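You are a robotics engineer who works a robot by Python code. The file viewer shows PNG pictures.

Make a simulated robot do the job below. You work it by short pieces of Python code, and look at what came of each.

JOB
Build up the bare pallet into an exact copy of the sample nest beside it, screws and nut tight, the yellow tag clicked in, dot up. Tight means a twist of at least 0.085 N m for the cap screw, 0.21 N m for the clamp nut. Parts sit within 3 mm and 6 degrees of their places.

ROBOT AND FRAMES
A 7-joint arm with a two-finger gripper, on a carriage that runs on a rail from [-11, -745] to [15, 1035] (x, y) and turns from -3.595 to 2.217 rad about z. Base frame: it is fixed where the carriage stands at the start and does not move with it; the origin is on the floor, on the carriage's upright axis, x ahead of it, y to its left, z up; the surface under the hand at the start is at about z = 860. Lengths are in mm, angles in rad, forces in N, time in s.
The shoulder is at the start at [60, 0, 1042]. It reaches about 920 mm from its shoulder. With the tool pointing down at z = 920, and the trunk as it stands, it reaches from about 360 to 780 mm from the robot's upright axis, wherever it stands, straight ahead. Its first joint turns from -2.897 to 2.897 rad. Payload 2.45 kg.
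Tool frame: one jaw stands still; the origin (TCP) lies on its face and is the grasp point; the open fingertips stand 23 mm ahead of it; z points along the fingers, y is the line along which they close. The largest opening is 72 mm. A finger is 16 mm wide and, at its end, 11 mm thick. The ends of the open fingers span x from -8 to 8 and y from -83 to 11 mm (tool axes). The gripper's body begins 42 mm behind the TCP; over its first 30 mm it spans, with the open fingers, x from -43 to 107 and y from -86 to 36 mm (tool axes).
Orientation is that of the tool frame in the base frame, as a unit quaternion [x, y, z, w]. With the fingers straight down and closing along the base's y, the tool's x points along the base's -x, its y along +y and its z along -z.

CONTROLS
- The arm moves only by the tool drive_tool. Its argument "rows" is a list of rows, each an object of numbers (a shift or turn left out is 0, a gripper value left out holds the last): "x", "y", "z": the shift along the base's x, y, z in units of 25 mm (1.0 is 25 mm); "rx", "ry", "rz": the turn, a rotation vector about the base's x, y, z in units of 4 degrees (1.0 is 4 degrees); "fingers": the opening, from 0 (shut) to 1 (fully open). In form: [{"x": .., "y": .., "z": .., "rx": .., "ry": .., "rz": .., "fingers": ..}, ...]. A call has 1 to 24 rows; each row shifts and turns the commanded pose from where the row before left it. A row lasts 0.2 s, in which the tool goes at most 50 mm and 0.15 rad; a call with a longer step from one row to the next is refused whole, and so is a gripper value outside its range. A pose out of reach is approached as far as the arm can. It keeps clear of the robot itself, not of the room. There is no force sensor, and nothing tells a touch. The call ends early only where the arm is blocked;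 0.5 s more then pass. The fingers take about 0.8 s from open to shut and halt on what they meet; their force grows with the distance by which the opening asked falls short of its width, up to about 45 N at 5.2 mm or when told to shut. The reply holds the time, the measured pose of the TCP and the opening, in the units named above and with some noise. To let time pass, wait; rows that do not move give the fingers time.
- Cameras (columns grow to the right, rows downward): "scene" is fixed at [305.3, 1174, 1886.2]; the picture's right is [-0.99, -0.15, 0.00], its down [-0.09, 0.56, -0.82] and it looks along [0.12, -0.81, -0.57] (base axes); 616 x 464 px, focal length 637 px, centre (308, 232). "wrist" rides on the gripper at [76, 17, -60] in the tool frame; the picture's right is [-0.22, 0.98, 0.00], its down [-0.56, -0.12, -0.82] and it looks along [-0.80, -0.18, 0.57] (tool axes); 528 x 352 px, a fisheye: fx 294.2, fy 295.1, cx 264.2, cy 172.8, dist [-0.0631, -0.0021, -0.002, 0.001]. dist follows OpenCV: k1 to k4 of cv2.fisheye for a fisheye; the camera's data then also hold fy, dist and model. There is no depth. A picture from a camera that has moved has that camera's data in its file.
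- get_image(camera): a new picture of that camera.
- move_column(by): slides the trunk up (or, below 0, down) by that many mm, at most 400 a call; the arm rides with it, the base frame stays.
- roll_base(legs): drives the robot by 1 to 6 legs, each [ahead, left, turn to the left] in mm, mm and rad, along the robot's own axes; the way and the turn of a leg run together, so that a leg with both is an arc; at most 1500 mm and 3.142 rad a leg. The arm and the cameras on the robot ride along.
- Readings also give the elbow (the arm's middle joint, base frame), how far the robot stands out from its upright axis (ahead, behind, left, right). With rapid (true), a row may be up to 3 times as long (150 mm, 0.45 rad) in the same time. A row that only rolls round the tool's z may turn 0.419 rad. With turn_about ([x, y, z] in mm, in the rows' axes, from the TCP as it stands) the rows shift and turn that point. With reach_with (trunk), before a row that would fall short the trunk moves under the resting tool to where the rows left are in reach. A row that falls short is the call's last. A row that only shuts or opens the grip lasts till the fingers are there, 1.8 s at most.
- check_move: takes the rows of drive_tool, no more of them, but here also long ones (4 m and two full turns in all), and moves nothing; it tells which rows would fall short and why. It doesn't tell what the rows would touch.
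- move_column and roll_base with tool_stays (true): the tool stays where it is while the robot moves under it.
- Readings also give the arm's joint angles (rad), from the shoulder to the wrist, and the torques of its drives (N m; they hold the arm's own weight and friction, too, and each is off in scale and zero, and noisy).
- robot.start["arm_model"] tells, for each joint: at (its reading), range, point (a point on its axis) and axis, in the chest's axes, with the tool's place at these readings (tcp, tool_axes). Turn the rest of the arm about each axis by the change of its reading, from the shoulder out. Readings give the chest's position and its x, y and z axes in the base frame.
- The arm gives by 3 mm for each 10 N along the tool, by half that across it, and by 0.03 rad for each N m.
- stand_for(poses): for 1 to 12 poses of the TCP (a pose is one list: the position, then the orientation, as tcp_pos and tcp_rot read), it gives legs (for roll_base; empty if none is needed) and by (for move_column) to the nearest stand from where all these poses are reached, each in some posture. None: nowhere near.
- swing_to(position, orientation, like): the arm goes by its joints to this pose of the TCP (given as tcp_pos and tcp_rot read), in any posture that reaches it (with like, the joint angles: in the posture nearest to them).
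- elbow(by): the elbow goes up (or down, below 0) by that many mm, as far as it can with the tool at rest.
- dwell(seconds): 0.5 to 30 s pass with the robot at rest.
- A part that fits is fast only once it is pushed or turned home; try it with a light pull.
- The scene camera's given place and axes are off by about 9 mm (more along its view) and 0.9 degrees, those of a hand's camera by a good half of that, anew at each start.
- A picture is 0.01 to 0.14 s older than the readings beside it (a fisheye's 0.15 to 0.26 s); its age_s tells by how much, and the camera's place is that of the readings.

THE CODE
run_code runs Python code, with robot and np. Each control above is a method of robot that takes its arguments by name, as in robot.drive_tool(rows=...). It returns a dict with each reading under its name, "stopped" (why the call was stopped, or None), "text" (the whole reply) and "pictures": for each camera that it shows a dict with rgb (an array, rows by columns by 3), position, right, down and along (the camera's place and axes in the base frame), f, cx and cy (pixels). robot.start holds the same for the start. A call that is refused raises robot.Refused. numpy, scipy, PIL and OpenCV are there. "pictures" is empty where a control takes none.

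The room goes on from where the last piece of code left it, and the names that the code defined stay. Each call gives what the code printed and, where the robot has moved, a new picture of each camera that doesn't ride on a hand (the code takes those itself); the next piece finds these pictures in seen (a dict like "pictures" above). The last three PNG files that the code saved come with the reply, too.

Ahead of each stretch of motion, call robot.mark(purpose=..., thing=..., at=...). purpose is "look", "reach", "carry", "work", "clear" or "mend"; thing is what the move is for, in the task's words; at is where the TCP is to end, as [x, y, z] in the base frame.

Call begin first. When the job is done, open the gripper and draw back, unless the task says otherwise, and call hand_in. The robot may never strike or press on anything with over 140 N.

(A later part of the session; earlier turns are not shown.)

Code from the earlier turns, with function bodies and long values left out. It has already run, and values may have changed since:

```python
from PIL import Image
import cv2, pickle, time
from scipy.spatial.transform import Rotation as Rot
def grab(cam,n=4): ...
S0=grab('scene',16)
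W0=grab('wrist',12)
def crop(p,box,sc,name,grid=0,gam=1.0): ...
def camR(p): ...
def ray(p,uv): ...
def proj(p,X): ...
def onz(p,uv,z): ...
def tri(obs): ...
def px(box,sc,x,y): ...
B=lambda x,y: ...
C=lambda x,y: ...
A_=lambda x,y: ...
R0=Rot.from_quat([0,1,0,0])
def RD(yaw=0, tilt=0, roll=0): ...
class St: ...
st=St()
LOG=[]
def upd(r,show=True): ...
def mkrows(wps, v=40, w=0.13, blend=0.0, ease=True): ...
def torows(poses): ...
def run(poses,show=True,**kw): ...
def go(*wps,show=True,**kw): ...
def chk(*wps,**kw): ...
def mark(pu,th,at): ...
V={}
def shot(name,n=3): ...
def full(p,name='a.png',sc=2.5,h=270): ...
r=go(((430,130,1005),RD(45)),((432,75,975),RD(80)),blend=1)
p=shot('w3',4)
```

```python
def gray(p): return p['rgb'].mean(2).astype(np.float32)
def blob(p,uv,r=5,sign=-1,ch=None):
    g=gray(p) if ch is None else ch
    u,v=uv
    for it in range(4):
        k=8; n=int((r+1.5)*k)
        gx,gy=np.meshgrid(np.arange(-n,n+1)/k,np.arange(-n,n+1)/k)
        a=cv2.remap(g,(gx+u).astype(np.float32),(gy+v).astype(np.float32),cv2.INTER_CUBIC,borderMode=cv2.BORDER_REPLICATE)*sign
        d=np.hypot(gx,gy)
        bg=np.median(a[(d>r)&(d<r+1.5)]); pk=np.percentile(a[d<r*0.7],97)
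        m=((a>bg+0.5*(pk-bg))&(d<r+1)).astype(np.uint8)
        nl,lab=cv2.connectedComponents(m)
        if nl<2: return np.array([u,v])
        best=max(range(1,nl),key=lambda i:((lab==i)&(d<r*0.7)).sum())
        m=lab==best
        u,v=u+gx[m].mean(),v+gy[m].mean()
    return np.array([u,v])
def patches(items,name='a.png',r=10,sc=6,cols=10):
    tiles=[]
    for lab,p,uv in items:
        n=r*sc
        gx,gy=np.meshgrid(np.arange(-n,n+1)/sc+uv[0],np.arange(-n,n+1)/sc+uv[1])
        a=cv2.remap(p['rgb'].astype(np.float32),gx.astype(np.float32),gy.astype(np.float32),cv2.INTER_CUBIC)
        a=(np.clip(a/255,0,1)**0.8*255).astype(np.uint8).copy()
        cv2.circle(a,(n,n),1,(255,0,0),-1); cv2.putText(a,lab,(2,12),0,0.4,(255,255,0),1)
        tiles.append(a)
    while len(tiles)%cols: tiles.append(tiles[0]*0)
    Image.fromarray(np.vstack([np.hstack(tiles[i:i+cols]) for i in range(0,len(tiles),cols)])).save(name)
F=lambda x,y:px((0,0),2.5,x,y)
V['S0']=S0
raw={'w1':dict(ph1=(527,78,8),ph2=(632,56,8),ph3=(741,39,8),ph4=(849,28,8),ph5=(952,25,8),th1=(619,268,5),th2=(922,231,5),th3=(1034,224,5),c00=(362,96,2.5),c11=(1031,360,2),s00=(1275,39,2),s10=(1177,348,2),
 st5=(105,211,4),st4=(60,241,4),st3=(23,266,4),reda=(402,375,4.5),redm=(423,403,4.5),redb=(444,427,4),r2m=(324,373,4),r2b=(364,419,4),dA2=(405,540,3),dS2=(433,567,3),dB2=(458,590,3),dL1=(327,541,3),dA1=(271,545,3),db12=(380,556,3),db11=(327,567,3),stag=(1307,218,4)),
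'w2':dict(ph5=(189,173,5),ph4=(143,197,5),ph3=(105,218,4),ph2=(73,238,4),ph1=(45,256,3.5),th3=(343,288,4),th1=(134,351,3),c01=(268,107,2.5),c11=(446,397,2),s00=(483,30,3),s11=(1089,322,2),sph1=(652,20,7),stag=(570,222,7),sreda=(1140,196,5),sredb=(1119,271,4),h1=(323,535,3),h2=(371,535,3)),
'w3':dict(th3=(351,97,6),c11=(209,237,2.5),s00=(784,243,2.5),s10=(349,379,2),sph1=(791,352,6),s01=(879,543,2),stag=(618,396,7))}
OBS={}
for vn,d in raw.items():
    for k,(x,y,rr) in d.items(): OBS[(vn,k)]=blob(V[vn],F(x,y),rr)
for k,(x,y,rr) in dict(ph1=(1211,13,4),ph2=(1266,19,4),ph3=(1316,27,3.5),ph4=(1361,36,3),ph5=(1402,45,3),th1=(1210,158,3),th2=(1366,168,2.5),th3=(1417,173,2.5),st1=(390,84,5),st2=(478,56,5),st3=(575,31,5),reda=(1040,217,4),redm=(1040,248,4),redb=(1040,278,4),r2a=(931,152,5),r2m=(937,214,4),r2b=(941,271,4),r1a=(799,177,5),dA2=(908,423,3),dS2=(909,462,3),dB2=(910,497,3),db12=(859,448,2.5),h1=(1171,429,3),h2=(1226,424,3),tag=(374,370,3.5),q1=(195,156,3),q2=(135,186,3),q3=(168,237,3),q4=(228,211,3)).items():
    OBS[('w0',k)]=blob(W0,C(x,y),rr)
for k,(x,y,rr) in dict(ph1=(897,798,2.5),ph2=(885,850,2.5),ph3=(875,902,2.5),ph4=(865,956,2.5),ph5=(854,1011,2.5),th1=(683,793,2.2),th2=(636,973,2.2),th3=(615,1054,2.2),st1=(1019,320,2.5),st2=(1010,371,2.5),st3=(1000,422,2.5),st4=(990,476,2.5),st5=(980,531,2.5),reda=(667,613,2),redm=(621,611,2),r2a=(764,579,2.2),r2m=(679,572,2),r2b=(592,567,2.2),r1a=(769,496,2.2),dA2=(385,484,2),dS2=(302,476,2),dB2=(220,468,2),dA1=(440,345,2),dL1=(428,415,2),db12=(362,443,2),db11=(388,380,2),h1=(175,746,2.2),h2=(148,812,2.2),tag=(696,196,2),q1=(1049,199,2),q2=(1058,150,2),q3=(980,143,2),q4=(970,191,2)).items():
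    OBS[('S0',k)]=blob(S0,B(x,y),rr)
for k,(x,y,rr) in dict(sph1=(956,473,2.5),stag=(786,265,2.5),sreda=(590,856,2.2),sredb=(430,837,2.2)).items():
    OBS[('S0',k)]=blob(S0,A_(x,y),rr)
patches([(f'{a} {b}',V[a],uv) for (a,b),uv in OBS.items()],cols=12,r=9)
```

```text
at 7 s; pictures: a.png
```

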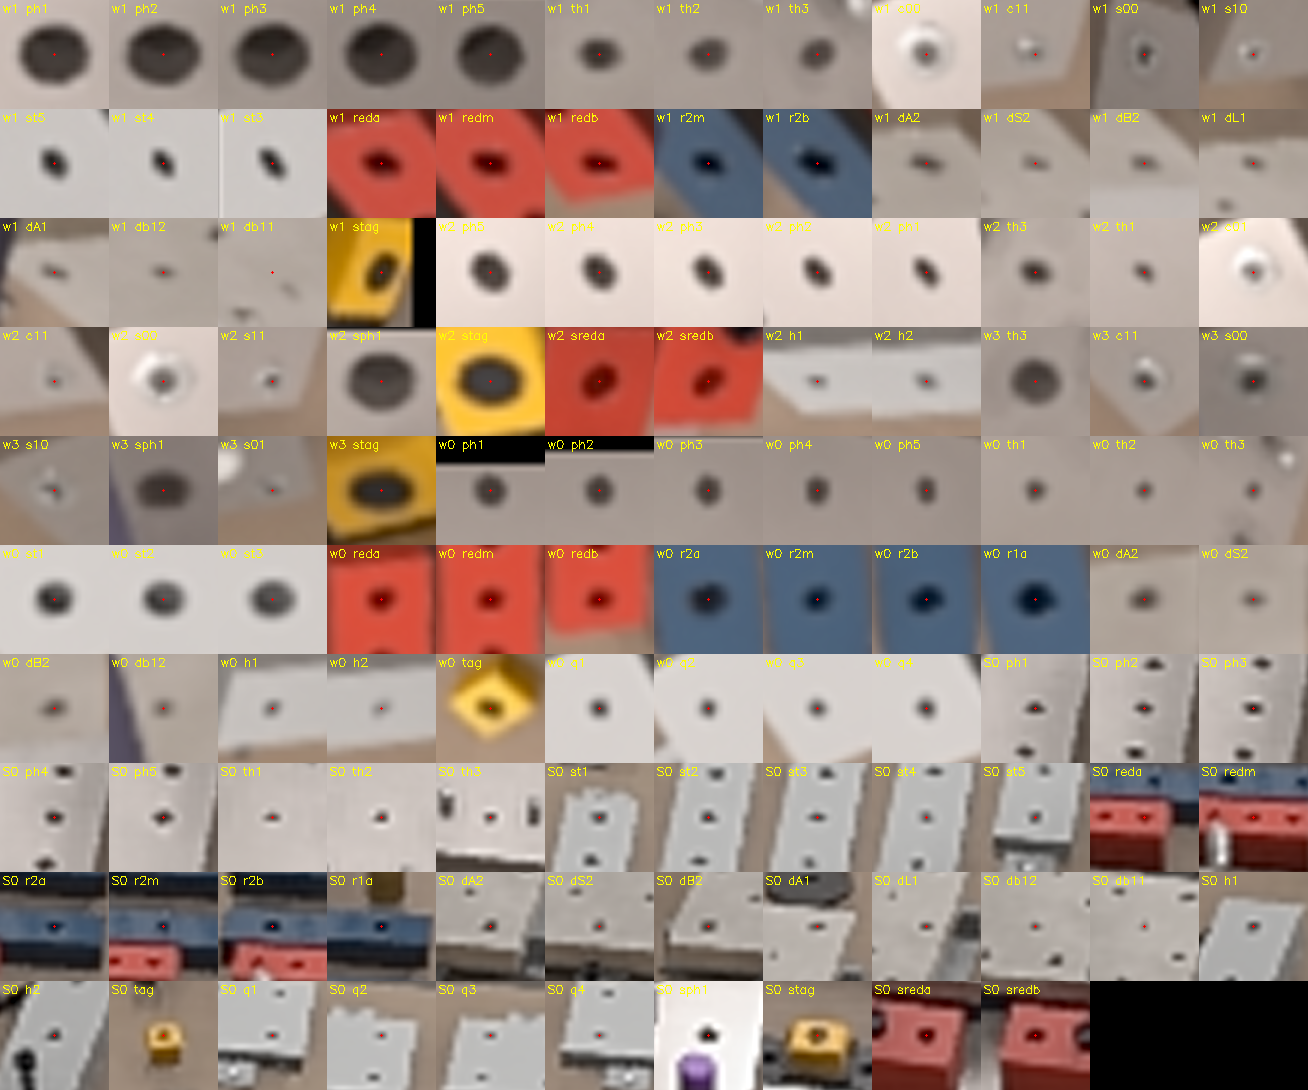

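```python
from scipy.optimize import least_squares
OBS.pop(('w1','db11'),None)
# nominal mount as given in pictures
for n in ['w0','w1','w2','w3']:
    p=V[n]; print(n,p['tR'].inv().apply(p['position']-p['tp']), (camR(p)@p['tR'].as_matrix()).round(4).tolist())
Mp=np.mean([V[n]['tR'].inv().apply(V[n]['position']-V[n]['tp']) for n in ['w0','w1','w2','w3']],0)
MR=Rot.from_matrix([V[n]['tR'].as_matrix().T@camR(V[n]).T for n in ['w0','w1','w2','w3']]).mean()
def toolpose(p):
    R=Rot.from_matrix(camR(p).T)*MR.inv(); return p['tp'],R
CAL=dict(w=np.zeros(6),s=np.zeros(6),view={})
def cam(p,w=None,s=None,dv=None):
    q={k:p[k] for k in p}
    if p.get('model')=='fisheye':
        w=CAL['w'] if w is None else w
        tp,R=toolpose(p)
        if dv is not None: tp=tp+dv[:3]; R=Rot.from_rotvec(dv[3:]/1000)*R
        Rc=R*Rot.from_rotvec(w[3:]/1000)*MR; q['position']=tp+R.apply(Mp+w[:3]); q['Tp']=tp; q['TR']=R
    else:
        s=CAL['s'] if s is None else s
        Rc=Rot.from_rotvec(s[3:]/1000)*Rot.from_matrix(camR(p).T); q['position']=p['position']+s[:3]
    m=Rc.as_matrix(); q['right'],q['down'],q['along']=m[:,0],m[:,1],m[:,2]
    return q
def CV(n): return cam(V[n],dv=CAL['view'].get(n))
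PTS={}
def BA(extra=None,sv=(0.25,1.5),verbose=True):
    from collections import Counter
    cnt=Counter(k for (_,k) in OBS); names=[k for k in cnt if cnt[k]>1]
    views=sorted({v for (v,k) in OBS if k in names}); wv=[v for v in views if v[0]!='S']
    X0=[PTS[k] if k in PTS else tri([(CV(v),uv) for (v,kk),uv in OBS.items() if kk==k])[0] for k in names]
    idx={v:([names.index(k) for (vv,k) in OBS if vv==v and k in names],np.array([uv for (vv,k),uv in OBS.items() if vv==v and k in names])) for v in views}
    x0=np.r_[CAL['w'],CAL['s'],np.concatenate([CAL['view'].get(v,np.zeros(6)) for v in wv]),np.ravel(X0)]
    def res(x,det=False):
        w,s=x[:6],x[6:12]; dv=x[12:12+6*len(wv)].reshape(-1,6); X=x[12+6*len(wv):].reshape(-1,3)
        out=[]; D={}
        for v in views:
            c=cam(V[v],w,s,dv[wv.index(v)] if v in wv else None)
            e=proj(c,X[idx[v][0]])-idx[v][1]; D[v]=e; out.append(e.ravel()/0.2)
        if det: return D
        out+= [w[:3]/4,w[3:]/8,s[:3]/10,s[3:]/15,(dv[:,:3]/sv[0]).ravel(),(dv[:,3:]/sv[1]).ravel()]
        if extra: out.append(extra(dict(zip(names,X)),w))
        return np.concatenate(out)
    o=least_squares(res,x0,loss='soft_l1',f_scale=2.0,x_scale='jac')
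    x=o.x; CAL['w'],CAL['s']=x[:6],x[6:12]
    for i,v in enumerate(wv): CAL['view'][v]=x[12+6*i:18+6*i]
    X=x[12+6*len(wv):].reshape(-1,3); PTS.update(dict(zip(names,X)))
    cov=np.linalg.inv(o.jac.T@o.jac); sd=np.sqrt(np.diag(cov))
    print('w',x[:6],'sd',sd[:6]); print('s',x[6:12])
    D=res(x,True)
    for v in views:
        e=np.linalg.norm(D[v],axis=1)
        if verbose or e.max()>0.7: print(v,'rms %.2f'%np.sqrt((e**2).mean()),CAL['view'].get(v),[(names[i],round(float(a),1)) for i,a in zip(idx[v][0],e) if a>0.6])
    return dict(zip(names,sd[12+6*len(wv):].reshape(-1,3)))
sd=BA()
for k in sorted(PTS): print(k,PTS[k],sd[k])
```

```text
w0 [ 75.4  16.1 -60.1] [[-0.2175, 0.976, -0.0004], [-0.5603, -0.1252, -0.8188], [-0.7992, -0.1779, 0.5742]]
w1 [ 76.4  15.8 -59.3] [[-0.2162, 0.9764, -0.001], [-0.5597, -0.1248, -0.8192], [-0.8, -0.1766, 0.5734]]
w2 [ 76.4   15.18 -59.93] [[-0.2173, 0.9761, -0.0001], [-0.5591, -0.1245, -0.8197], [-0.8001, -0.1781, 0.5728]]
w3 [ 76.52  16.72 -60.82] [[-0.2152, 0.9766, 0.0003], [-0.5607, -0.1232, -0.8188], [-0.7997, -0.1765, 0.5741]]
w [-4.33 -1.8   0.28 -0.46 -7.78 -4.2 ] sd [0.56 0.41 3.75 1.42 2.36 1.42]
s [ 8.02 18.18  1.38  4.81 -6.71 -7.03]
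S0 rms 0.09 None []
w0 rms 0.07 [-0.18  0.    0.21  0.55 -0.94  1.08] []
w1 rms 0.11 [ 0.46  0.09 -0.57 -0.06  0.77  0.39] []
w2 rms 0.08 [-0.18 -0.11 -0.27  0.09  1.77 -0.02] []
w3 rms 0.14 [-0.01  0.01  0.76  1.71 -0.82 -1.35] []
c11 [590.22  65.81 873.83] [0.54 0.42 3.83]
dA1 [ 652.07 -357.39  890.93] [1.09 1.18 4.03]
dA2 [ 653.49 -253.28  891.01] [0.81 0.6  3.96]
dB2 [ 721.52 -254.41  891.29] [0.93 0.65 4.01]
dL1 [ 646.72 -305.1   890.87] [1.03 1.   4.  ]
dS2 [ 687.63 -253.83  891.02] [0.87 0.62 3.98]
db12 [ 669.4  -280.86  890.96] [0.86 0.63 3.98]
h1 [700.25 -86.05 880.69] [0.71 0.59 3.94]
h2 [700.79 -45.85 880.72] [0.7  0.58 3.93]
ph1 [ 431.88 -101.55  872.19] [0.45 0.41 3.81]
ph2 [432.41 -71.5  872.09] [0.43 0.39 3.8 ]
ph3 [432.79 -41.44 872.  ] [0.42 0.38 3.8 ]
ph4 [433.34 -11.41 871.97] [0.41 0.38 3.79]
ph5 [433.72  18.71 872.  ] [0.4  0.38 3.79]
q1 [ 410.23 -548.84  870.01] [1.02 1.93 4.47]
q2 [ 409.34 -591.78  870.88] [1.11 2.52 4.66]
q3 [ 445.11 -592.53  871.02] [1.21 2.31 4.55]
q4 [ 446.06 -549.29  870.35] [1.1  1.78 4.39]
r1a [ 503.03 -289.61  874.37] [0.73 0.53 3.94]
r2a [ 498.42 -232.42  874.22] [0.66 0.5  3.9 ]
r2b [ 566.38 -230.58  874.42] [0.67 0.52 3.91]
r2m [ 532.19 -231.58  874.34] [0.63 0.51 3.89]
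reda [ 529.75 -186.86  886.54] [0.58 0.47 3.87]
redb [ 565.52 -185.    886.69] [0.66 0.49 3.89]
redm [ 547.85 -186.12  886.5 ] [0.6  0.48 3.88]
s00 [425.88 150.38 872.54] [0.37 0.39 3.78]
s10 [590.35 147.05 874.47] [3.77 2.97 4.86]
sph1 [436.6  199.41 871.83] [0.42 0.41 3.8 ]
sreda [498.53 353.68 900.64] [0.6  0.62 3.81]
sredb [534.59 353.04 900.73] [0.65 0.62 3.82]
st1 [ 414.86 -441.37  871.27] [0.83 0.97 4.14]
st2 [ 415.7  -401.77  870.48] [0.78 0.76 4.06]
st3 [ 416.29 -361.74  870.34] [0.66 0.59 3.91]
st4 [ 416.79 -321.72  870.35] [1.05 3.81 4.62]
st5 [ 417.48 -282.18  869.97] [0.96 2.93 4.44]
stag [484.09 163.55 902.57] [0.38 0.4  3.78]
tag [ 568.04 -525.37  872.7 ] [1.22 1.28 4.2 ]
th1 [510.13 -94.89 872.3 ] [0.5  0.43 3.83]
th2 [511.76   9.42 872.32] [0.52 0.42 3.83]
th3 [512.4   52.74 872.4 ] [0.4  0.38 3.8 ]
at 7 s; pictures: none, as the robot has not moved
```

```python
def toolpose(p):
    R=Rot.from_matrix(camR(p).T)*MR.inv(); return p['position']-R.apply(Mp),R
CAL['view']={}
sd=BA()
print(Mp)
for k in ['ph1','ph5','th1','th2','th3','r2a','r2m','r2b','dA2']: print(k,PTS[k])
crop(V['w3'],(245,65,325,150),12,'a.png',5,0.8)
crop(V['w3'],(40,110,135,255),8,'b.png',5,0.8)
```

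```text
w [-4.18 -2.39  0.4  -1.59 -6.41 -5.22] sd [0.59 0.41 3.76 1.34 2.37 1.45]
s [ 6.48 13.7   1.55  6.4  -6.   -5.39]
S0 rms 0.08 None []
w0 rms 0.07 [-0.24 -0.    0.09  0.08 -0.12  1.  ] []
w1 rms 0.09 [ 0.74  0.07 -0.15 -0.06  0.06  0.38] []
w2 rms 0.07 [-0.21 -0.08 -0.24  0.12  1.49  0.33] []
w3 rms 0.14 [-0.01  0.01  0.32  1.63 -0.31 -1.67] []
[ 76.18  15.95 -60.04]
ph1 [ 431.49 -101.81  872.1 ]
ph5 [433.17  18.14 872.09]
th1 [509.6  -95.12 872.1 ]
th2 [511.08   8.96 872.27]
th3 [511.67  52.16 872.41]
r2a [ 498.17 -232.52  873.77]
r2m [ 531.92 -231.65  873.8 ]
r2b [ 566.06 -230.62  873.85]
dA2 [ 653.1  -253.24  890.31]
at 7 s; pictures: a.png, b.png
```

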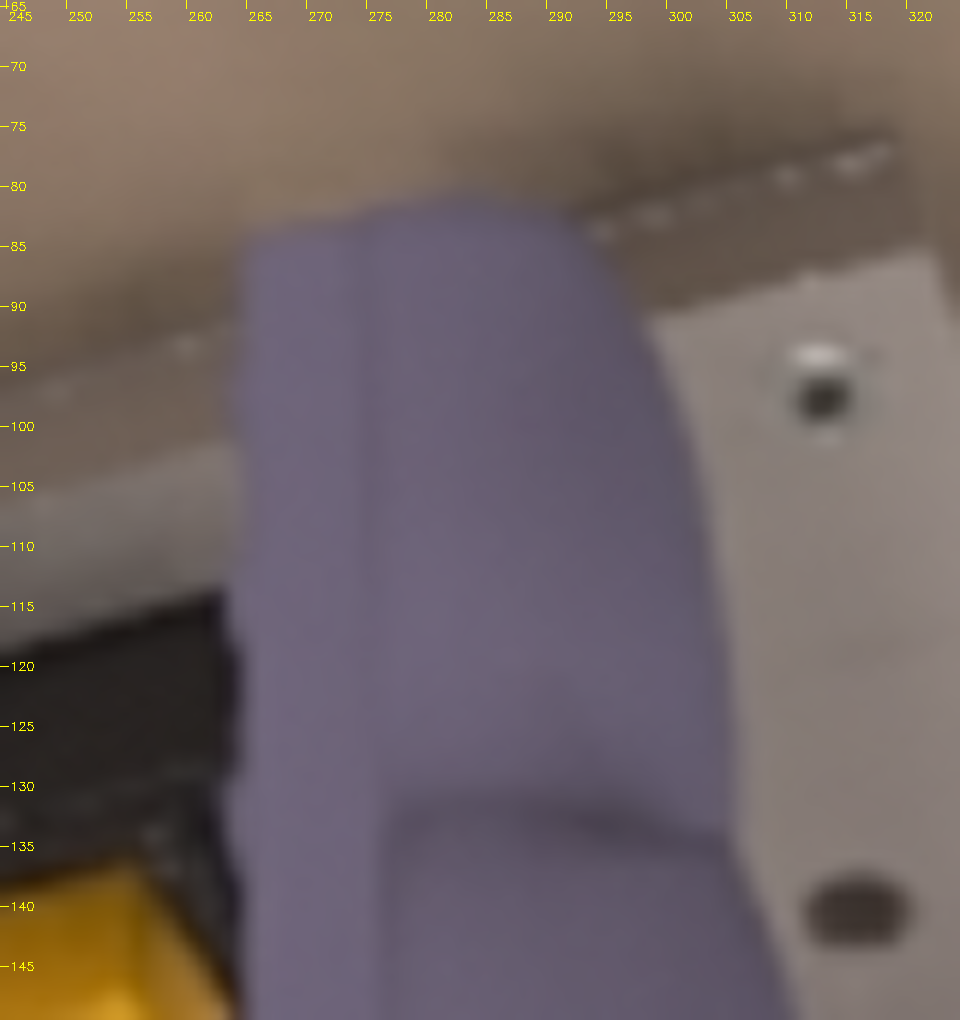

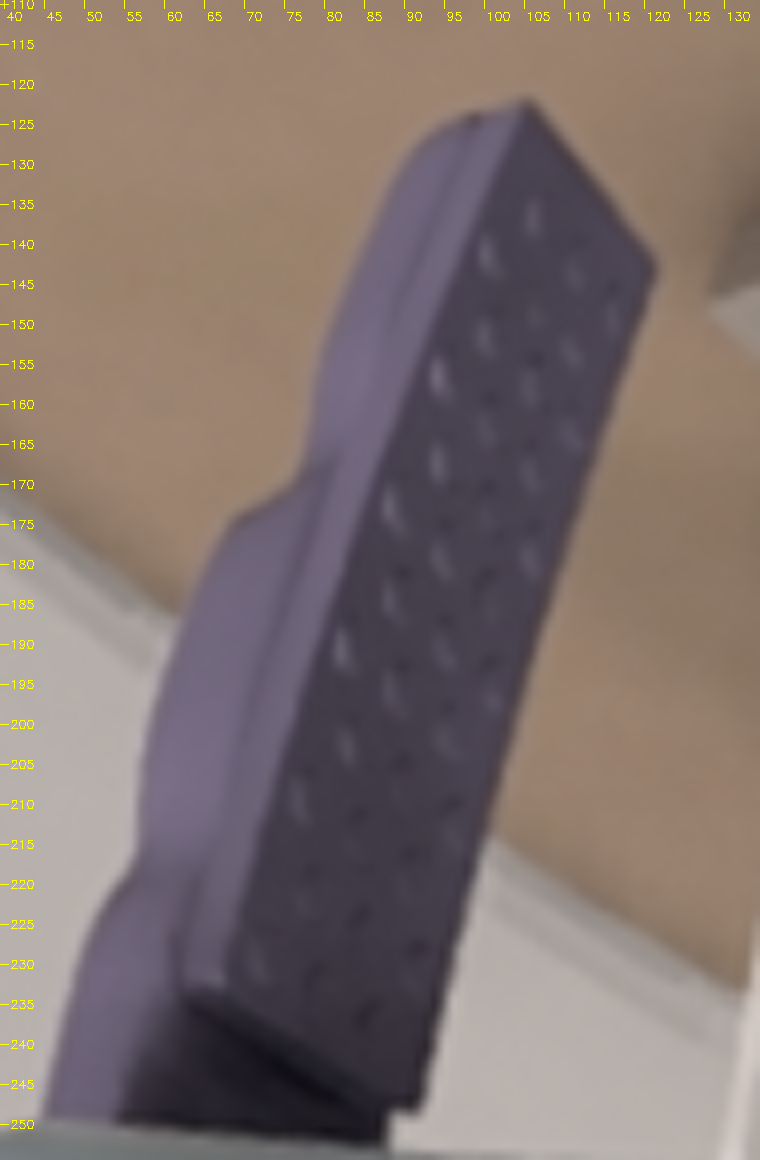

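```python
def tcam(w=None):
    w=CAL['w'] if w is None else w
    m=(Rot.from_rotvec(w[3:]/1000)*MR).as_matrix(); q={k:W0[k] for k in ('f','fy','cx','cy','dist','model')}
    q['position']=Mp+w[:3]; q['right'],q['down'],q['along']=m[:,0],m[:,1],m[:,2]; return q
fp=np.array([[8,0,23],[8,-72,23],[-8,-72,23],[8,-72,-23],[-8,-72,-23]],float)
fu=np.array([[264.5,84.2],[105.3,121.6],[121.9,142.8],[67.5,233],[92.5,249]])
print(proj(tcam(),fp)-fu)
def ony(c,uv,y):
    d=ray(c,uv); t=(y-c['position'][1])/d[:,1]; return c['position']+d*t[:,None]
print(ony(tcam(),fu[1:],-72)); print(ony(tcam(),fu[:1],0))
for i in range(3):
    p=robot.get_image(camera='wrist')['pictures']['wrist']; print(p['position'],p['along'].tolist(),p['age_s'])
print(V['w3']['position'])
```

```text
[[ -0.25   1.67]
 [  0.27   1.62]
 [  1.3    2.47]
 [  4.53 -16.51]
 [  4.99 -14.15]]
[[  8.56 -72.    23.5 ]
 [ -6.57 -72.    23.38]
 [  8.11 -72.   -29.77]
 [ -6.85 -72.   -29.69]]
[[ 7.54  0.   24.56]]
[ 402.3    1.9 1035.3] [0.315, 0.7592, -0.5697] 0.196
[ 402.3    1.9 1035.3] [0.315, 0.7592, -0.5697] 0.196
[ 402.3    1.9 1035.3] [0.315, 0.7592, -0.5697] 0.196
[ 402.3    1.9 1035.3]
at 7 s; pictures: none, as the robot has not moved
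```

```python
def ortho(c,z,x0,x1,y0,y1,sc=4,step=10,gam=0.8):
    # picture: up = +x, left = +y
    xs=x1-(np.arange(int((x1-x0)*sc))+0.5)/sc; ys=y1-(np.arange(int((y1-y0)*sc))+0.5)/sc
    Y,X=np.meshgrid(ys,xs); uv=proj(c,np.stack([X,Y,np.full_like(X,z)],-1)).astype(np.float32)
    a=cv2.remap(c['rgb'].astype(np.float32),uv[...,0],uv[...,1],cv2.INTER_CUBIC)
    a=(np.clip(a/255,0,1)**gam*255).astype(np.uint8).copy()
    for x in np.arange(np.ceil(x0/step)*step,x1,step):
        r_=int((x1-x)*sc); cv2.line(a,(0,r_),(6,r_),(255,255,0),1); cv2.putText(a,'%d'%x,(8,r_+4),0,0.38,(255,255,0),1)
        for y in np.arange(np.ceil(y0/step)*step,y1,step): cv2.circle(a,(int((y1-y)*sc),r_),1,(0,255,255),-1)
    for y in np.arange(np.ceil(y0/step)*step,y1,step):
        c_=int((y1-y)*sc); cv2.line(a,(c_,0),(c_,6),(255,255,0),1); cv2.putText(a,'%d'%y,(c_-12,18),0,0.38,(255,255,0),1)
    return a
def sv(a,name): Image.fromarray(a).save(name)
sv(ortho(CV('w2'),896,410,610,140,380,5),'a.png')
sv(np.hstack([ortho(CV('w1'),890.4,590,760,-390,-200,3.6),ortho(CV('S0'),890.4,590,760,-390,-200,3.6)]),'b.png')
crop(V['w1'],(85,175,245,250),8,'c.png',10,0.8)
```

```text
at 7 s; pictures: a.png, b.png, c.png
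```

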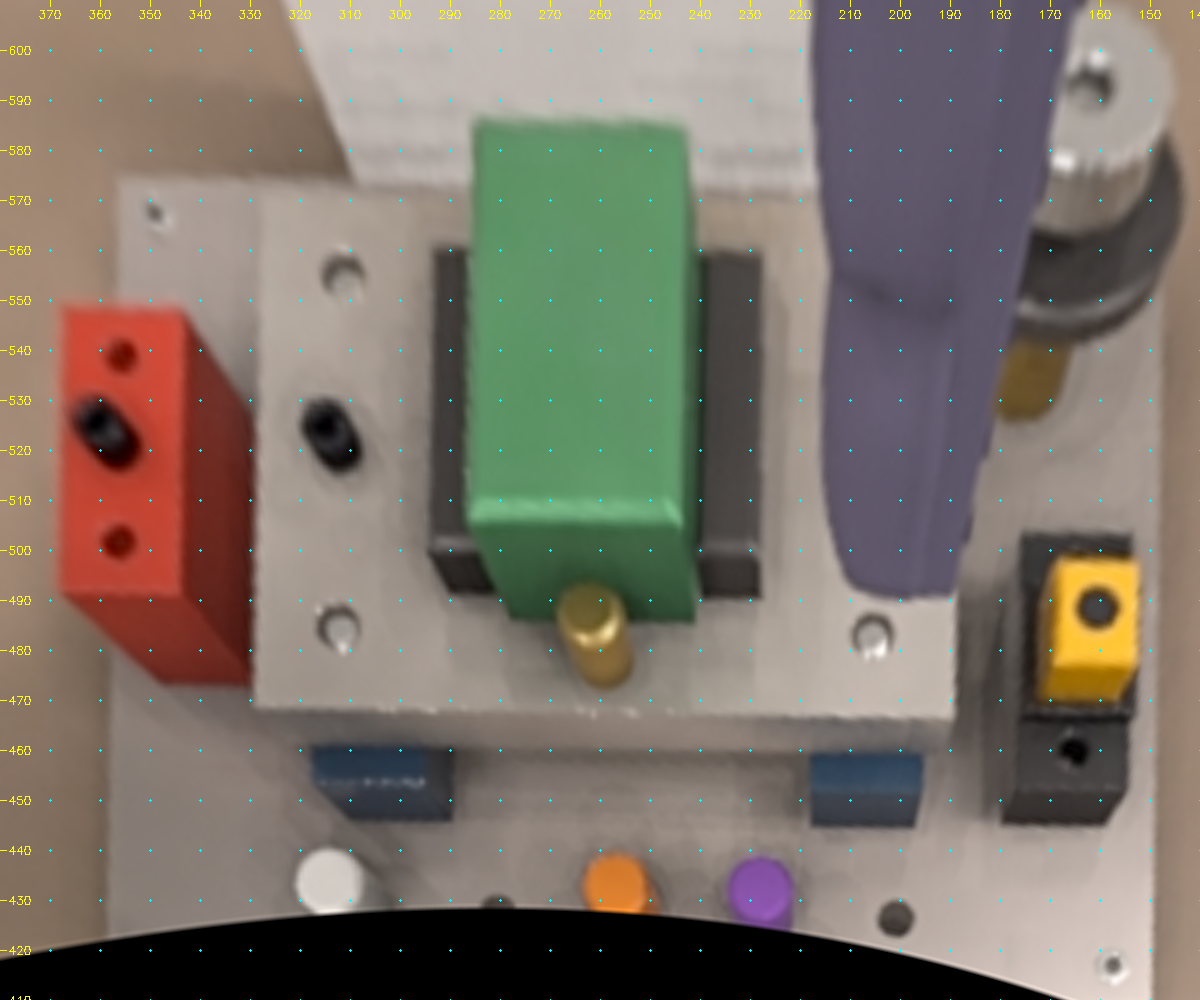

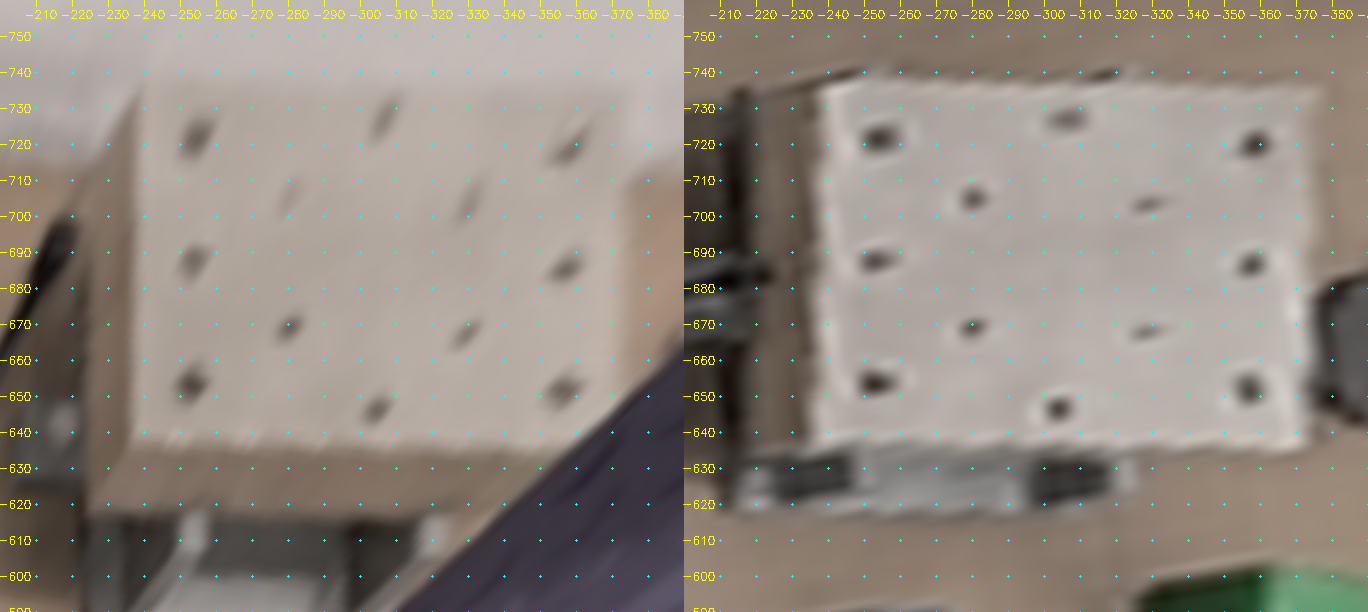

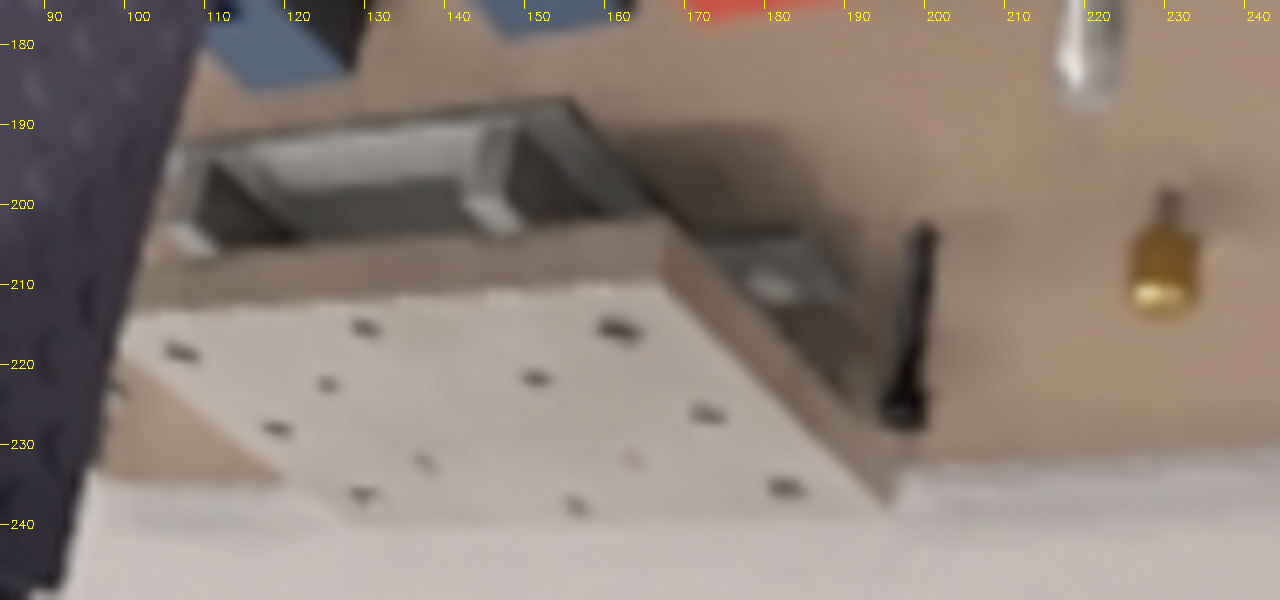

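```python
def Rz2(deg): a=np.radians(deg); return np.array([[np.cos(a),-np.sin(a),0],[np.sin(a),np.cos(a),0],[0,0,1]])
def palfit():
    global PO,PY
    d1=PTS['ph5']-PTS['ph1']; d2=PTS['th3']-PTS['th1']
    PY=-np.degrees(np.arctan2(d1[0]+d2[0],d1[1]+d2[1])); PO=(PTS['th1']+PTS['th2'])/2; PO[2]=np.mean([PTS[k][2] for k in('ph1','ph3','ph5','th1','th2','th3')])
palfit(); print(PO,PY)
def PAL(x,y,z=0): return PO+Rz2(PY)@np.array([x,y,z],float)
def toPAL(X): return Rz2(-PY)@(np.array(X)-PO)
for k in ['ph1','ph2','ph3','ph4','ph5','th1','th2','th3']: print(k,toPAL(PTS[k]))
off=PTS['sph1']-PTS['ph1']; print('offset',off,Rz2(-PY)@off)
for k in ['stag','sreda','sredb']: print(k,toPAL(PTS[k]-off))
def circ(c,r,R=np.eye(3),n=32):
    a=np.linspace(0,2*np.pi,n+1); return np.array(c,float)+np.stack([r*np.cos(a),r*np.sin(a),0*a],1)@np.array(R).T
def seg(a,b,n=8): return np.linspace(np.array(a,float),np.array(b,float),n)
def boxl(c,sx,sy,z0,z1,yaw=0):
    R=Rz2(yaw); c=np.array([c[0],c[1],0.]); cs=[(-1,-1),(1,-1),(1,1),(-1,1)]
    P=lambda i,z:c+R@np.array([cs[i%4][0]*sx/2,cs[i%4][1]*sy/2,z])
    return [seg(P(i,z),P(i+1,z)) for i in range(4) for z in(z0,z1)]+[seg(P(i,z0),P(i,z1)) for i in range(4)]
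def cyl(c,r,z0,z1): return [circ([c[0],c[1],z0],r),circ([c[0],c[1],z1],r)]
def over(c,lines,box,sc,name=None,gam=0.8,col=(0,255,0),grid=10,lines2=()):
    x0,y0,x1,y1=[int(b) for b in box]
    gx,gy=np.meshgrid((np.arange(int((x1-x0)*sc))+0.5)/sc-0.5+x0,(np.arange(int((y1-y0)*sc))+0.5)/sc-0.5+y0)
    a=cv2.remap(c['rgb'].astype(np.float32),gx.astype(np.float32),gy.astype(np.float32),cv2.INTER_CUBIC)
    a=(np.clip(a/255,0,1)**gam*255).astype(np.uint8).copy()
    for LL,cc in((lines,col),(lines2,(255,0,255))):
        for L in LL:
            uv=(proj(c,L)-[x0,y0]+0.5)*sc-0.5
            cv2.polylines(a,[np.round(uv*16).astype(np.int32)],False,cc,1,cv2.LINE_AA,4)
    if grid:
        for x in range((x0+grid-1)//grid*grid,x1,grid):
            X=int((x-x0+0.5)*sc); cv2.line(a,(X,0),(X,8),(255,255,0),1); cv2.putText(a,str(x),(X+2,20),0,0.4,(255,255,0),1)
        for y in range((y0+grid-1)//grid*grid,y1,grid):
            Y=int((y-y0+0.5)*sc); cv2.line(a,(0,Y),(8,Y),(255,255,0),1); cv2.putText(a,str(y),(10,Y+4),0,0.4,(255,255,0),1)
    if name: sv(a,name)
    return a
for nm,o in dict(h1=[('w1',F(446,192)),('w0',C(1142,70)),('S0',B(832,724))],h2=[('w1',F(487,276)),('w0',C(1136,143)),('S0',B(731,711))],
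   stud=[('w1',F(553,458)),('w0',C(1170,289)),('S0',B(580,624))],d1=[('w1',F(586,242)),('w0',C(1243,124)),('S0',B(777,746)),('w2',F(79,358))],
   d3=[('w1',F(948,199)),('w0',C(1403,141)),('S0',B(731,926)),('w2',F(205,297))],rd=[('w1',F(1051,201)),('w2',F(315,273)),('w3',F(394,84))]).items():
    X,e=tri([(CV(v),uv) for v,uv in o]); print(nm,toPAL(X),e)
```

```text
[510.34 -43.08 872.16] -0.8063637399432129
ph1 [-78.01 -59.84  -0.06]
ph2 [-77.95 -29.86  -0.11]
ph3 [-78.03   0.13  -0.14]
ph4 [-77.94  30.08  -0.14]
ph5 [-78.02  60.12  -0.07]
th1 [ -0.01 -52.05  -0.07]
th2 [ 0.01 52.05  0.11]
th3 [-0.   95.25  0.24]
offset [  4.31 300.19  -0.01] [  0.08 300.22  -0.01]
stag [-30.06 -94.9   30.55]
sreda [-18.55  94.97  28.75]
sredb [17.45 94.89 28.8 ]
h1 [-49.21 -95.2    4.91] [0.47, 0.15, 0.09]
h2 [-11.48 -95.51   5.62] [0.61, 0.3, 0.28]
stud [ 43.21 -86.59  44.86] [1.34, 1.32, 0.8]
d1 [-33.83 -52.09  26.18] [1.14, 1.58, 0.45, 3.15]
d3 [-34.02  51.58  24.7 ] [0.94, 0.51, 0.3, 0.59]
rd [-18.22  95.3    9.63] [0.19, 0.19, 0.35]
at 7 s; pictures: none, as the robot has not moved
```

```python
z0=PO[2]
L=[]
for sx in(-34,34):
    for sy in(-52,52): L+=cyl(PAL(sx,sy),3,z0,z0+24)
for sx in(-18,18): L+=cyl(PAL(sx,95),2.5,z0,z0+9)
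for sx in(-49,-11): L+=cyl(PAL(sx,-95),2.5,z0,z0+6)
L+=cyl(PAL(44,-87),3,z0,z0+44)
over(CV('w1'),L,(165,55,275,195),8,'a.png')
over(CV('w1'),L,(340,40,440,155),8,'b.png')
a=ortho(CV('w0'),874,440,610,-360,-160,3.4); b=ortho(CV('S0'),874,440,610,-360,-160,3.4)
sv(np.hstack([a,b]),'c.png')
```

```text
at 7 s; pictures: a.png, b.png, c.png
```

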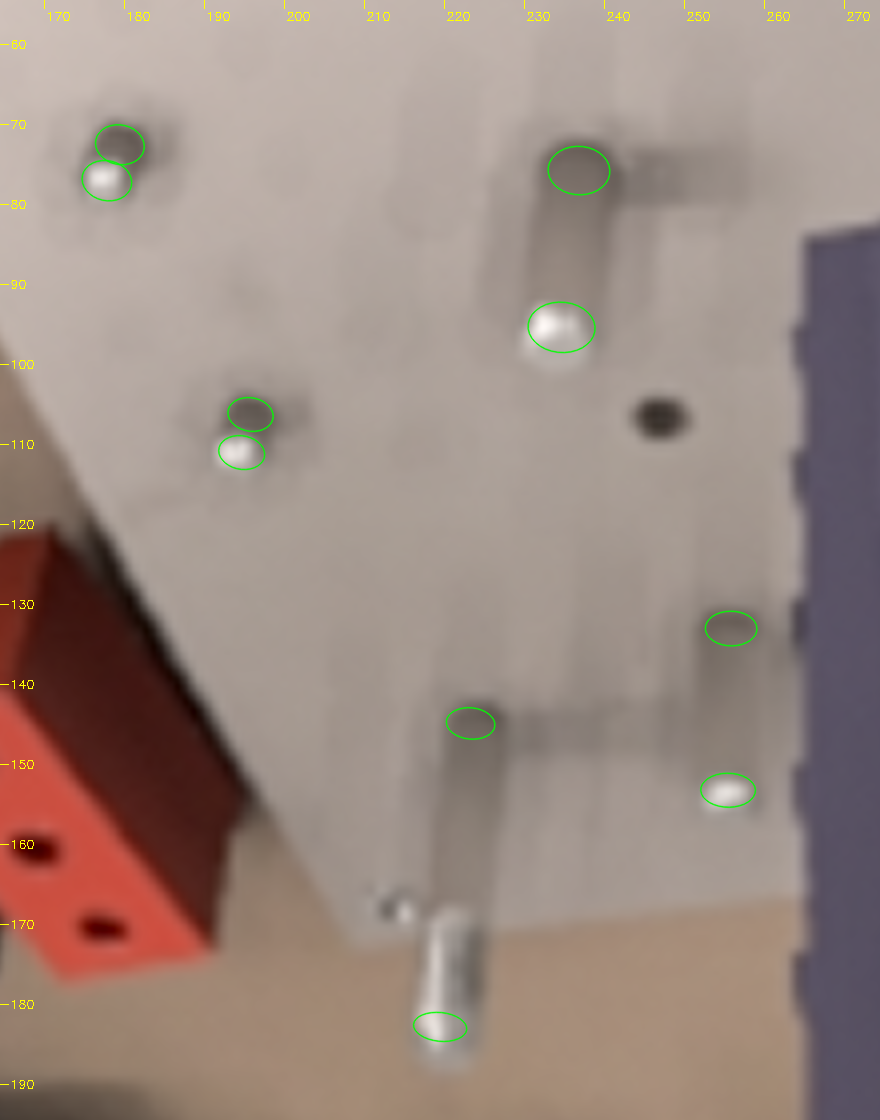

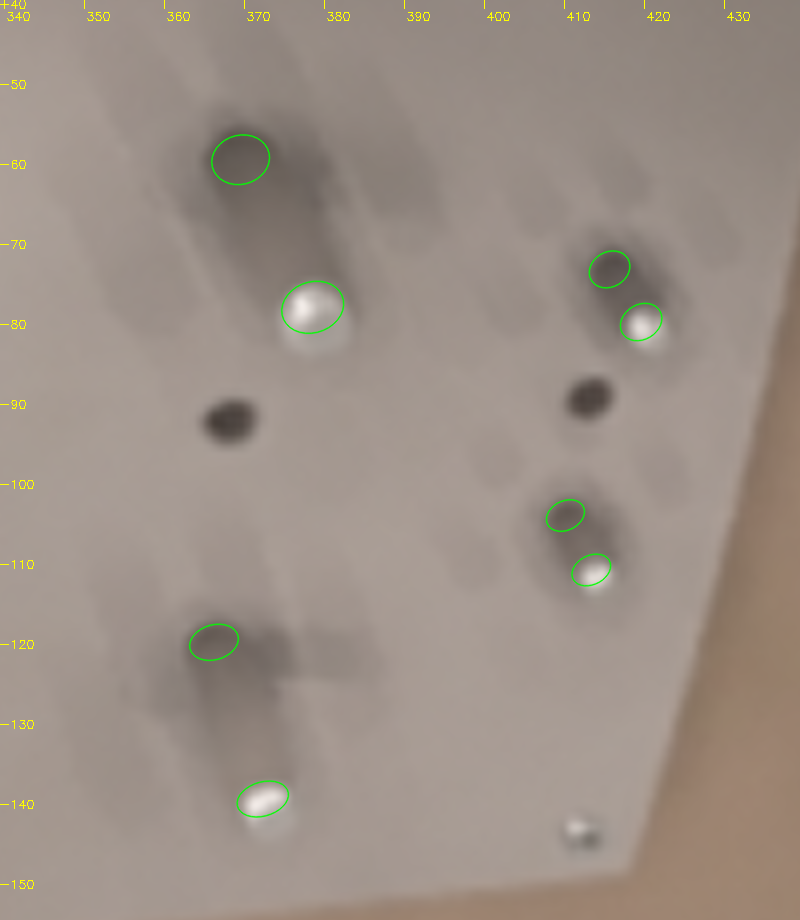

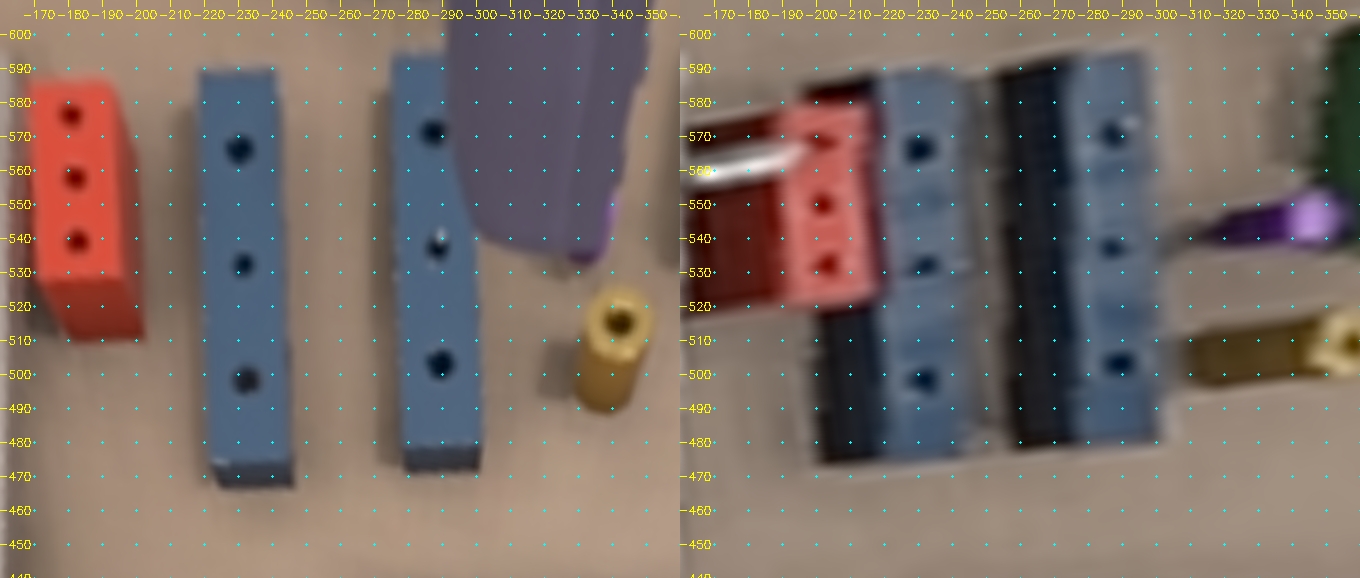

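```python
def extra(X,w):
    c=tcam(w); a=ony(c,fu[1:3],-72); b=ony(c,fu[:1],0)
    e=[(a[:,2].mean()-23)/0.7,(a[:,0].mean())/0.7,(b[0,2]-23)/1.2]
    zs=np.array([X[k][2] for k in('ph1','ph2','ph3','ph4','ph5','th1','th2','th3','sph1')])
    return np.r_[e,(zs-zs.mean())/0.05]
sd=BA(extra,sv=(0.35,1.5)); palfit(); print(PO,PY)
def onx(c,uv,x):
    d=ray(c,uv); t=(x-c['position'][0])/d[:,0]; return c['position']+d*t[:,None]
print(onx(tcam(),[[292,83],[299,93],[305,120],[305,134],[314,165],[322,243]],5))
for k in ['r2a','r2m','r2b','r1a','reda','redb']: print(k,PTS[k])
c=(PTS['r2a']+PTS['r2b'])/2; d=PTS['r2b']-PTS['r2a']; yaw=np.degrees(np.arctan2(d[1],d[0])); print(c,yaw)
TZ=PO[2]-14
def gpose(c,yaw,half,ztip,clear=0,dx=0):
    p=np.array([c[0],c[1],ztip+23.])+Rz2(yaw)@np.array([dx,half+clear,0]); return p
g=gpose(c,yaw,11,TZ+3,1.5); print(g)
mark('reach','blue rail',g)
r=go((g+[-10,25,80],RD(yaw+8),36/72),(g+[0,0,32],RD(yaw),34/72,25),blend=0.7)
p=shot('w4'); full(p)
```

```text
w [-4.52 -2.46 -0.23 -1.62 -5.54 -5.39] sd [0.51 0.26 0.79 1.15 1.85 1.55]
s [ 6.98 13.8   3.18  6.82 -5.14 -5.04]
S0 rms 0.09 None []
w0 rms 0.05 [-0.24  0.05  0.18 -0.04 -0.32  0.79] []
w1 rms 0.08 [ 0.77  0.15 -0.22 -0.18  0.15  0.38] []
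w2 rms 0.08 [-0.31 -0.07 -0.34 -0.05  1.32  0.56] []
w3 rms 0.15 [-0.01 -0.15  0.39  1.28  0.15 -2.16] []
[510.5  -43.04 872.64] -0.8291298488848489
[[  5.     9.71  25.08]
 [  5.    11.73  18.81]
 [  5.    12.47   5.21]
 [  5.    11.9   -0.69]
 [  5.    13.38 -12.53]
 [  5.    13.3  -35.52]]
r2a [ 498.38 -232.53  874.18]
r2m [ 532.16 -231.64  874.18]
r2b [ 566.32 -230.62  874.19]
r1a [ 503.12 -289.71  874.16]
reda [ 529.64 -186.94  886.47]
redb [ 565.4  -185.06  886.51]
[ 532.35 -231.57  874.19] 1.6094118859787732
[ 532.   -219.08  884.64]
t10.2 tcp [ 532.  -216.8  915.7] err [ 0.    2.28 -0.94] roterr(deg) [ 0.23  0.23 -0.23] gap 34.4
at 10 s; pictures: scene, a.png
```

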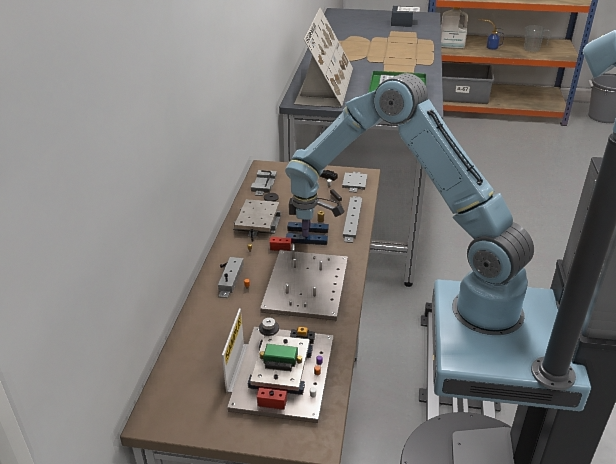

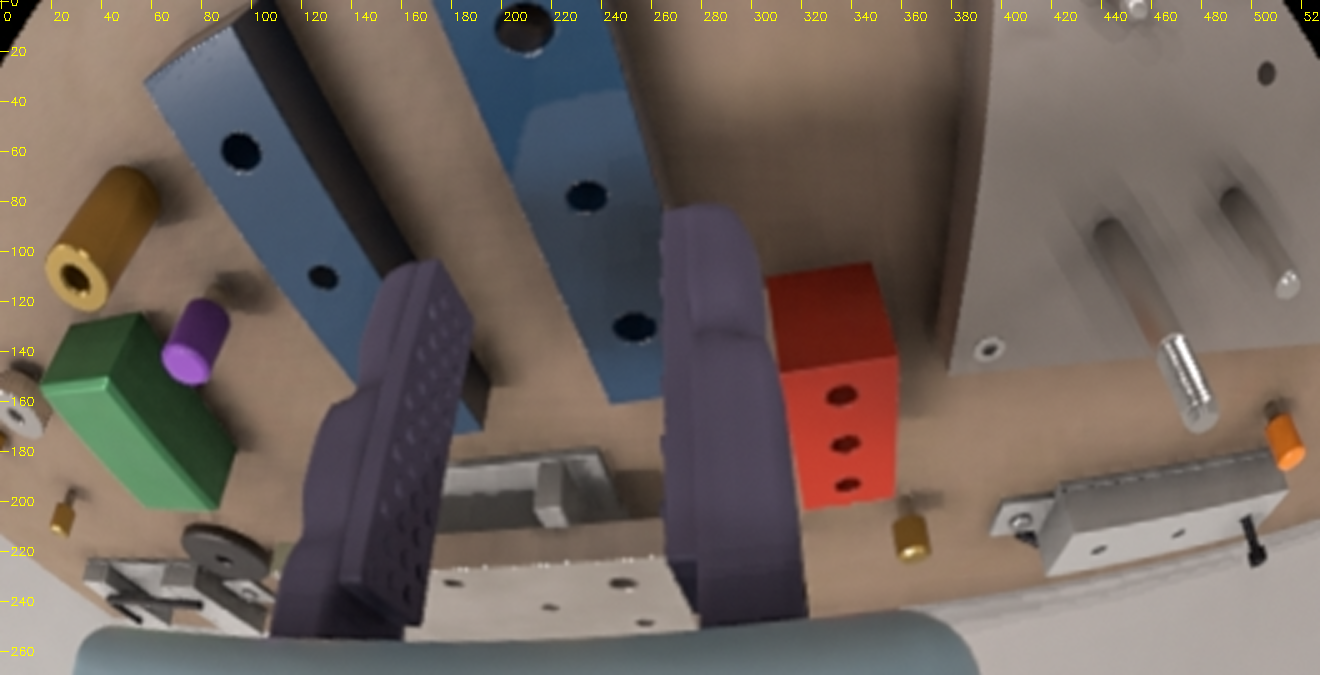

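```python
def samp(c,X,img=None):
    uv=proj(c,X).astype(np.float32); img=c['rgb'].astype(np.float32) if img is None else img
    sh=uv.shape[:-1]; u=uv.reshape(-1,uv.shape[-2],2) if uv.ndim>2 else uv[None]
    o=cv2.remap(img,u[...,0],u[...,1],cv2.INTER_CUBIC,borderMode=cv2.BORDER_REPLICATE)
    return o.reshape(sh+o.shape[2:])
def fitcirc(c,X,r,search=1.5,sign=1,arc=None,fixr=False,R=np.eye(3),img=None,its=3):
    # circle edge in the plane through X (plane axes R[:,0],R[:,1]); sign=+1 dark inside, 0 any colour edge
    X=np.array(X,float); R=np.array(R)
    a=np.radians(np.linspace(*arc,40)) if arc else np.linspace(0,2*np.pi,48,endpoint=False)
    D=np.stack([np.cos(a),np.sin(a)],1)
    for it in range(its):
        s=search if it==0 else min(search,max(0.8,search*0.6))
        t=np.linspace(max(r-s,0.2),r+s,41)
        P=X+(D[:,None,:]*t[None,:,None])@R[:,:2].T
        g=samp(c,P,img)
        if g.ndim==2: g=g[...,None]
        dg=np.gradient(g,axis=1)
        e=np.linalg.norm(dg,axis=2) if sign==0 else np.maximum(sign*dg.mean(2),0)
        mx=e.max(1); wgt=np.maximum(e-0.6*mx[:,None],0)+1e-9
        rr=(wgt*t).sum(1)/wgt.sum(1); Q=D*rr[:,None]; ww=np.minimum(mx/np.median(mx),1)
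        f=lambda x:ww*(np.linalg.norm(Q-x[:2],axis=1)-(r if fixr else x[2]))
        o=least_squares(f,[0,0,r],loss='soft_l1',f_scale=0.1); X=X+R[:,:2]@o.x[:2]
        if not fixr: r=o.x[2]
    return X,r,float(np.sqrt(np.mean(o.fun**2)))
RAD=dict(th1=2.4,th2=2.4,th3=2.4,ph1=4.1,ph2=4.1,ph3=4.1,ph4=4.1,ph5=4.1,r2a=3.6,r2m=2.7,r2b=3.6,r1a=3.6,r1m=2.7,r1b=3.6,reda=2.9,redm=2.7,redb=2.9,dA2=3.5,dL1=2.7,db12=2.3,dS2=2.7,h1=2.4,h2=2.4)
def addobs(vn,keys,name='b.png',search=2.0):
    c=CV(vn); it=[]
    for k in keys:
        X,rr,e=fitcirc(c,PTS[k],RAD[k],search); uv=proj(c,X); OBS[(vn,k)]=uv; it.append((k,c,uv))
        print(k,X-PTS[k],'r %.2f e %.2f'%(rr,e))
    if name: patches(it,name,r=14,sc=4,cols=min(10,len(it)))
c=CV('w4'); print(c['Tp'],st.mp)
for k,uv in dict(r1m=C(812,238),r1b=C(824,293)).items(): OBS[('w0',k)]=blob(W0,uv,4); PTS[k]=onz(CV('w0'),OBS[('w0',k)],874.2)
OBS.pop(('w0','r1m'));OBS.pop(('w0','r1b'))
addobs('w4',['r2a','r2m','r2b','r1a','reda','redm','redb','th1','dA2','dL1','db12','dS2','h1','h2'])
```

```text
[ 531.99 -217.98  915.53] [ 532.  -216.8  915.7]
r2a [-0.5  -1.13  0.  ] r 4.43 e 0.09
r2m [-0.22 -1.03  0.  ] r 3.41 e 0.14
r2b [-0.39 -1.13  0.  ] r 4.30 e 0.17
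r1a [-0.45 -1.37  0.  ] r 4.35 e 0.11
reda [0.19 0.25 0.  ] r 2.45 e 0.43
redm [ 0.17 -3.31  0.  ] r 3.99 e 0.33
redb [1.19 0.89 0.  ] r 3.11 e 0.47
th1 [-0.29 -1.07  0.  ] r 2.95 e 0.04
dA2 [-0.29 -1.45  0.  ] r 3.85 e 0.21
dL1 [ 0.24 -2.01  0.  ] r 2.92 e 0.20
db12 [-0.09 -1.74  0.  ] r 2.76 e 0.20
dS2 [ 0.3  -1.59  0.  ] r 3.05 e 0.24
h1 [-0.13 -0.83  0.  ] r 3.29 e 0.24
h2 [-0.27 -1.13  0.  ] r 3.16 e 0.26
at 10 s; pictures: b.png
```

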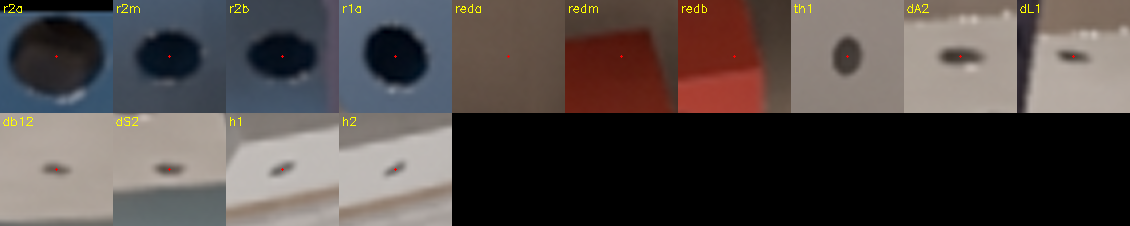

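```python
for k in ['reda','redm','redb']: OBS.pop(('w4',k))
def settle(s=0.5,show=True):
    r=robot.dwell(seconds=s); upd(r,show); return r
for i in range(3):
    settle(); p=shot('w4_%d'%i,2); c=CV('w4_%d'%i); print(' cam-derived',c['Tp'],np.degrees((c['TR']*st.R.inv()).as_rotvec()),st.q.tolist(),st.tau)
    print(' ',[ (fitcirc(c,PTS[k],RAD[k]+0.7,2)[0]-PTS[k])[:2] for k in('r2m','r2b','r1a','th1')], proj(c,fitcirc(c,PTS['r2m'],3.4,2)[0]))
S1=grab('scene',4); crop(S1,(210,155,385,325),6,'b.png',10,0.8)
```

```text
t10.7 tcp [ 532.  -216.8  915.8] err [ 0.    2.28 -0.84] roterr(deg) [ 0.11  0.35 -0.12] gap 34.4 
 cam-derived [ 532.01 -217.95  915.65] [ 0.    0.31 -0.26] [0.602, 0.712, 0.248, 1.778, -0.466, 0.799, -0.447] [  0.45 -22.29   2.38  -7.06  -0.03   0.02  -0.03]
  [array([-0.23, -0.93]), array([-0.55, -1.05]), array([-0.58, -1.02]), array([-0.22, -1.23])] [234.58  78.06]
t11.2 tcp [ 532.  -216.8  915.9] err [ 0.    2.28 -0.74] roterr(deg) [ 0.11  0.35 -0.12] gap 34.4 
 cam-derived [ 532.01 -217.95  915.75] [ 0.    0.31 -0.26] [0.602, 0.712, 0.248, 1.778, -0.466, 0.799, -0.447] [  0.42 -22.25   2.09  -7.11  -0.05  -0.01   0.01]
  [array([-0.17, -0.92]), array([-0.52, -1.07]), array([-0.56, -1.08]), array([-0.2 , -1.13])] [234.65  78.01]
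t11.7 tcp [ 532.  -216.8  915.9] err [ 0.    2.28 -0.74] roterr(deg) [ 0.11  0.35 -0.12] gap 34.4 
 cam-derived [ 532.01 -217.95  915.75] [ 0.01  0.31 -0.26] [0.602, 0.712, 0.248, 1.778, -0.466, 0.799, -0.447] [  0.34 -21.95   2.39  -6.85  -0.03  -0.03   0.  ]
  [array([-0.16, -0.95]), array([-0.49, -1.05]), array([-0.51, -1.11]), array([-0.2 , -1.11])] [234.56  78.05]
at 12 s; pictures: scene, b.png
```

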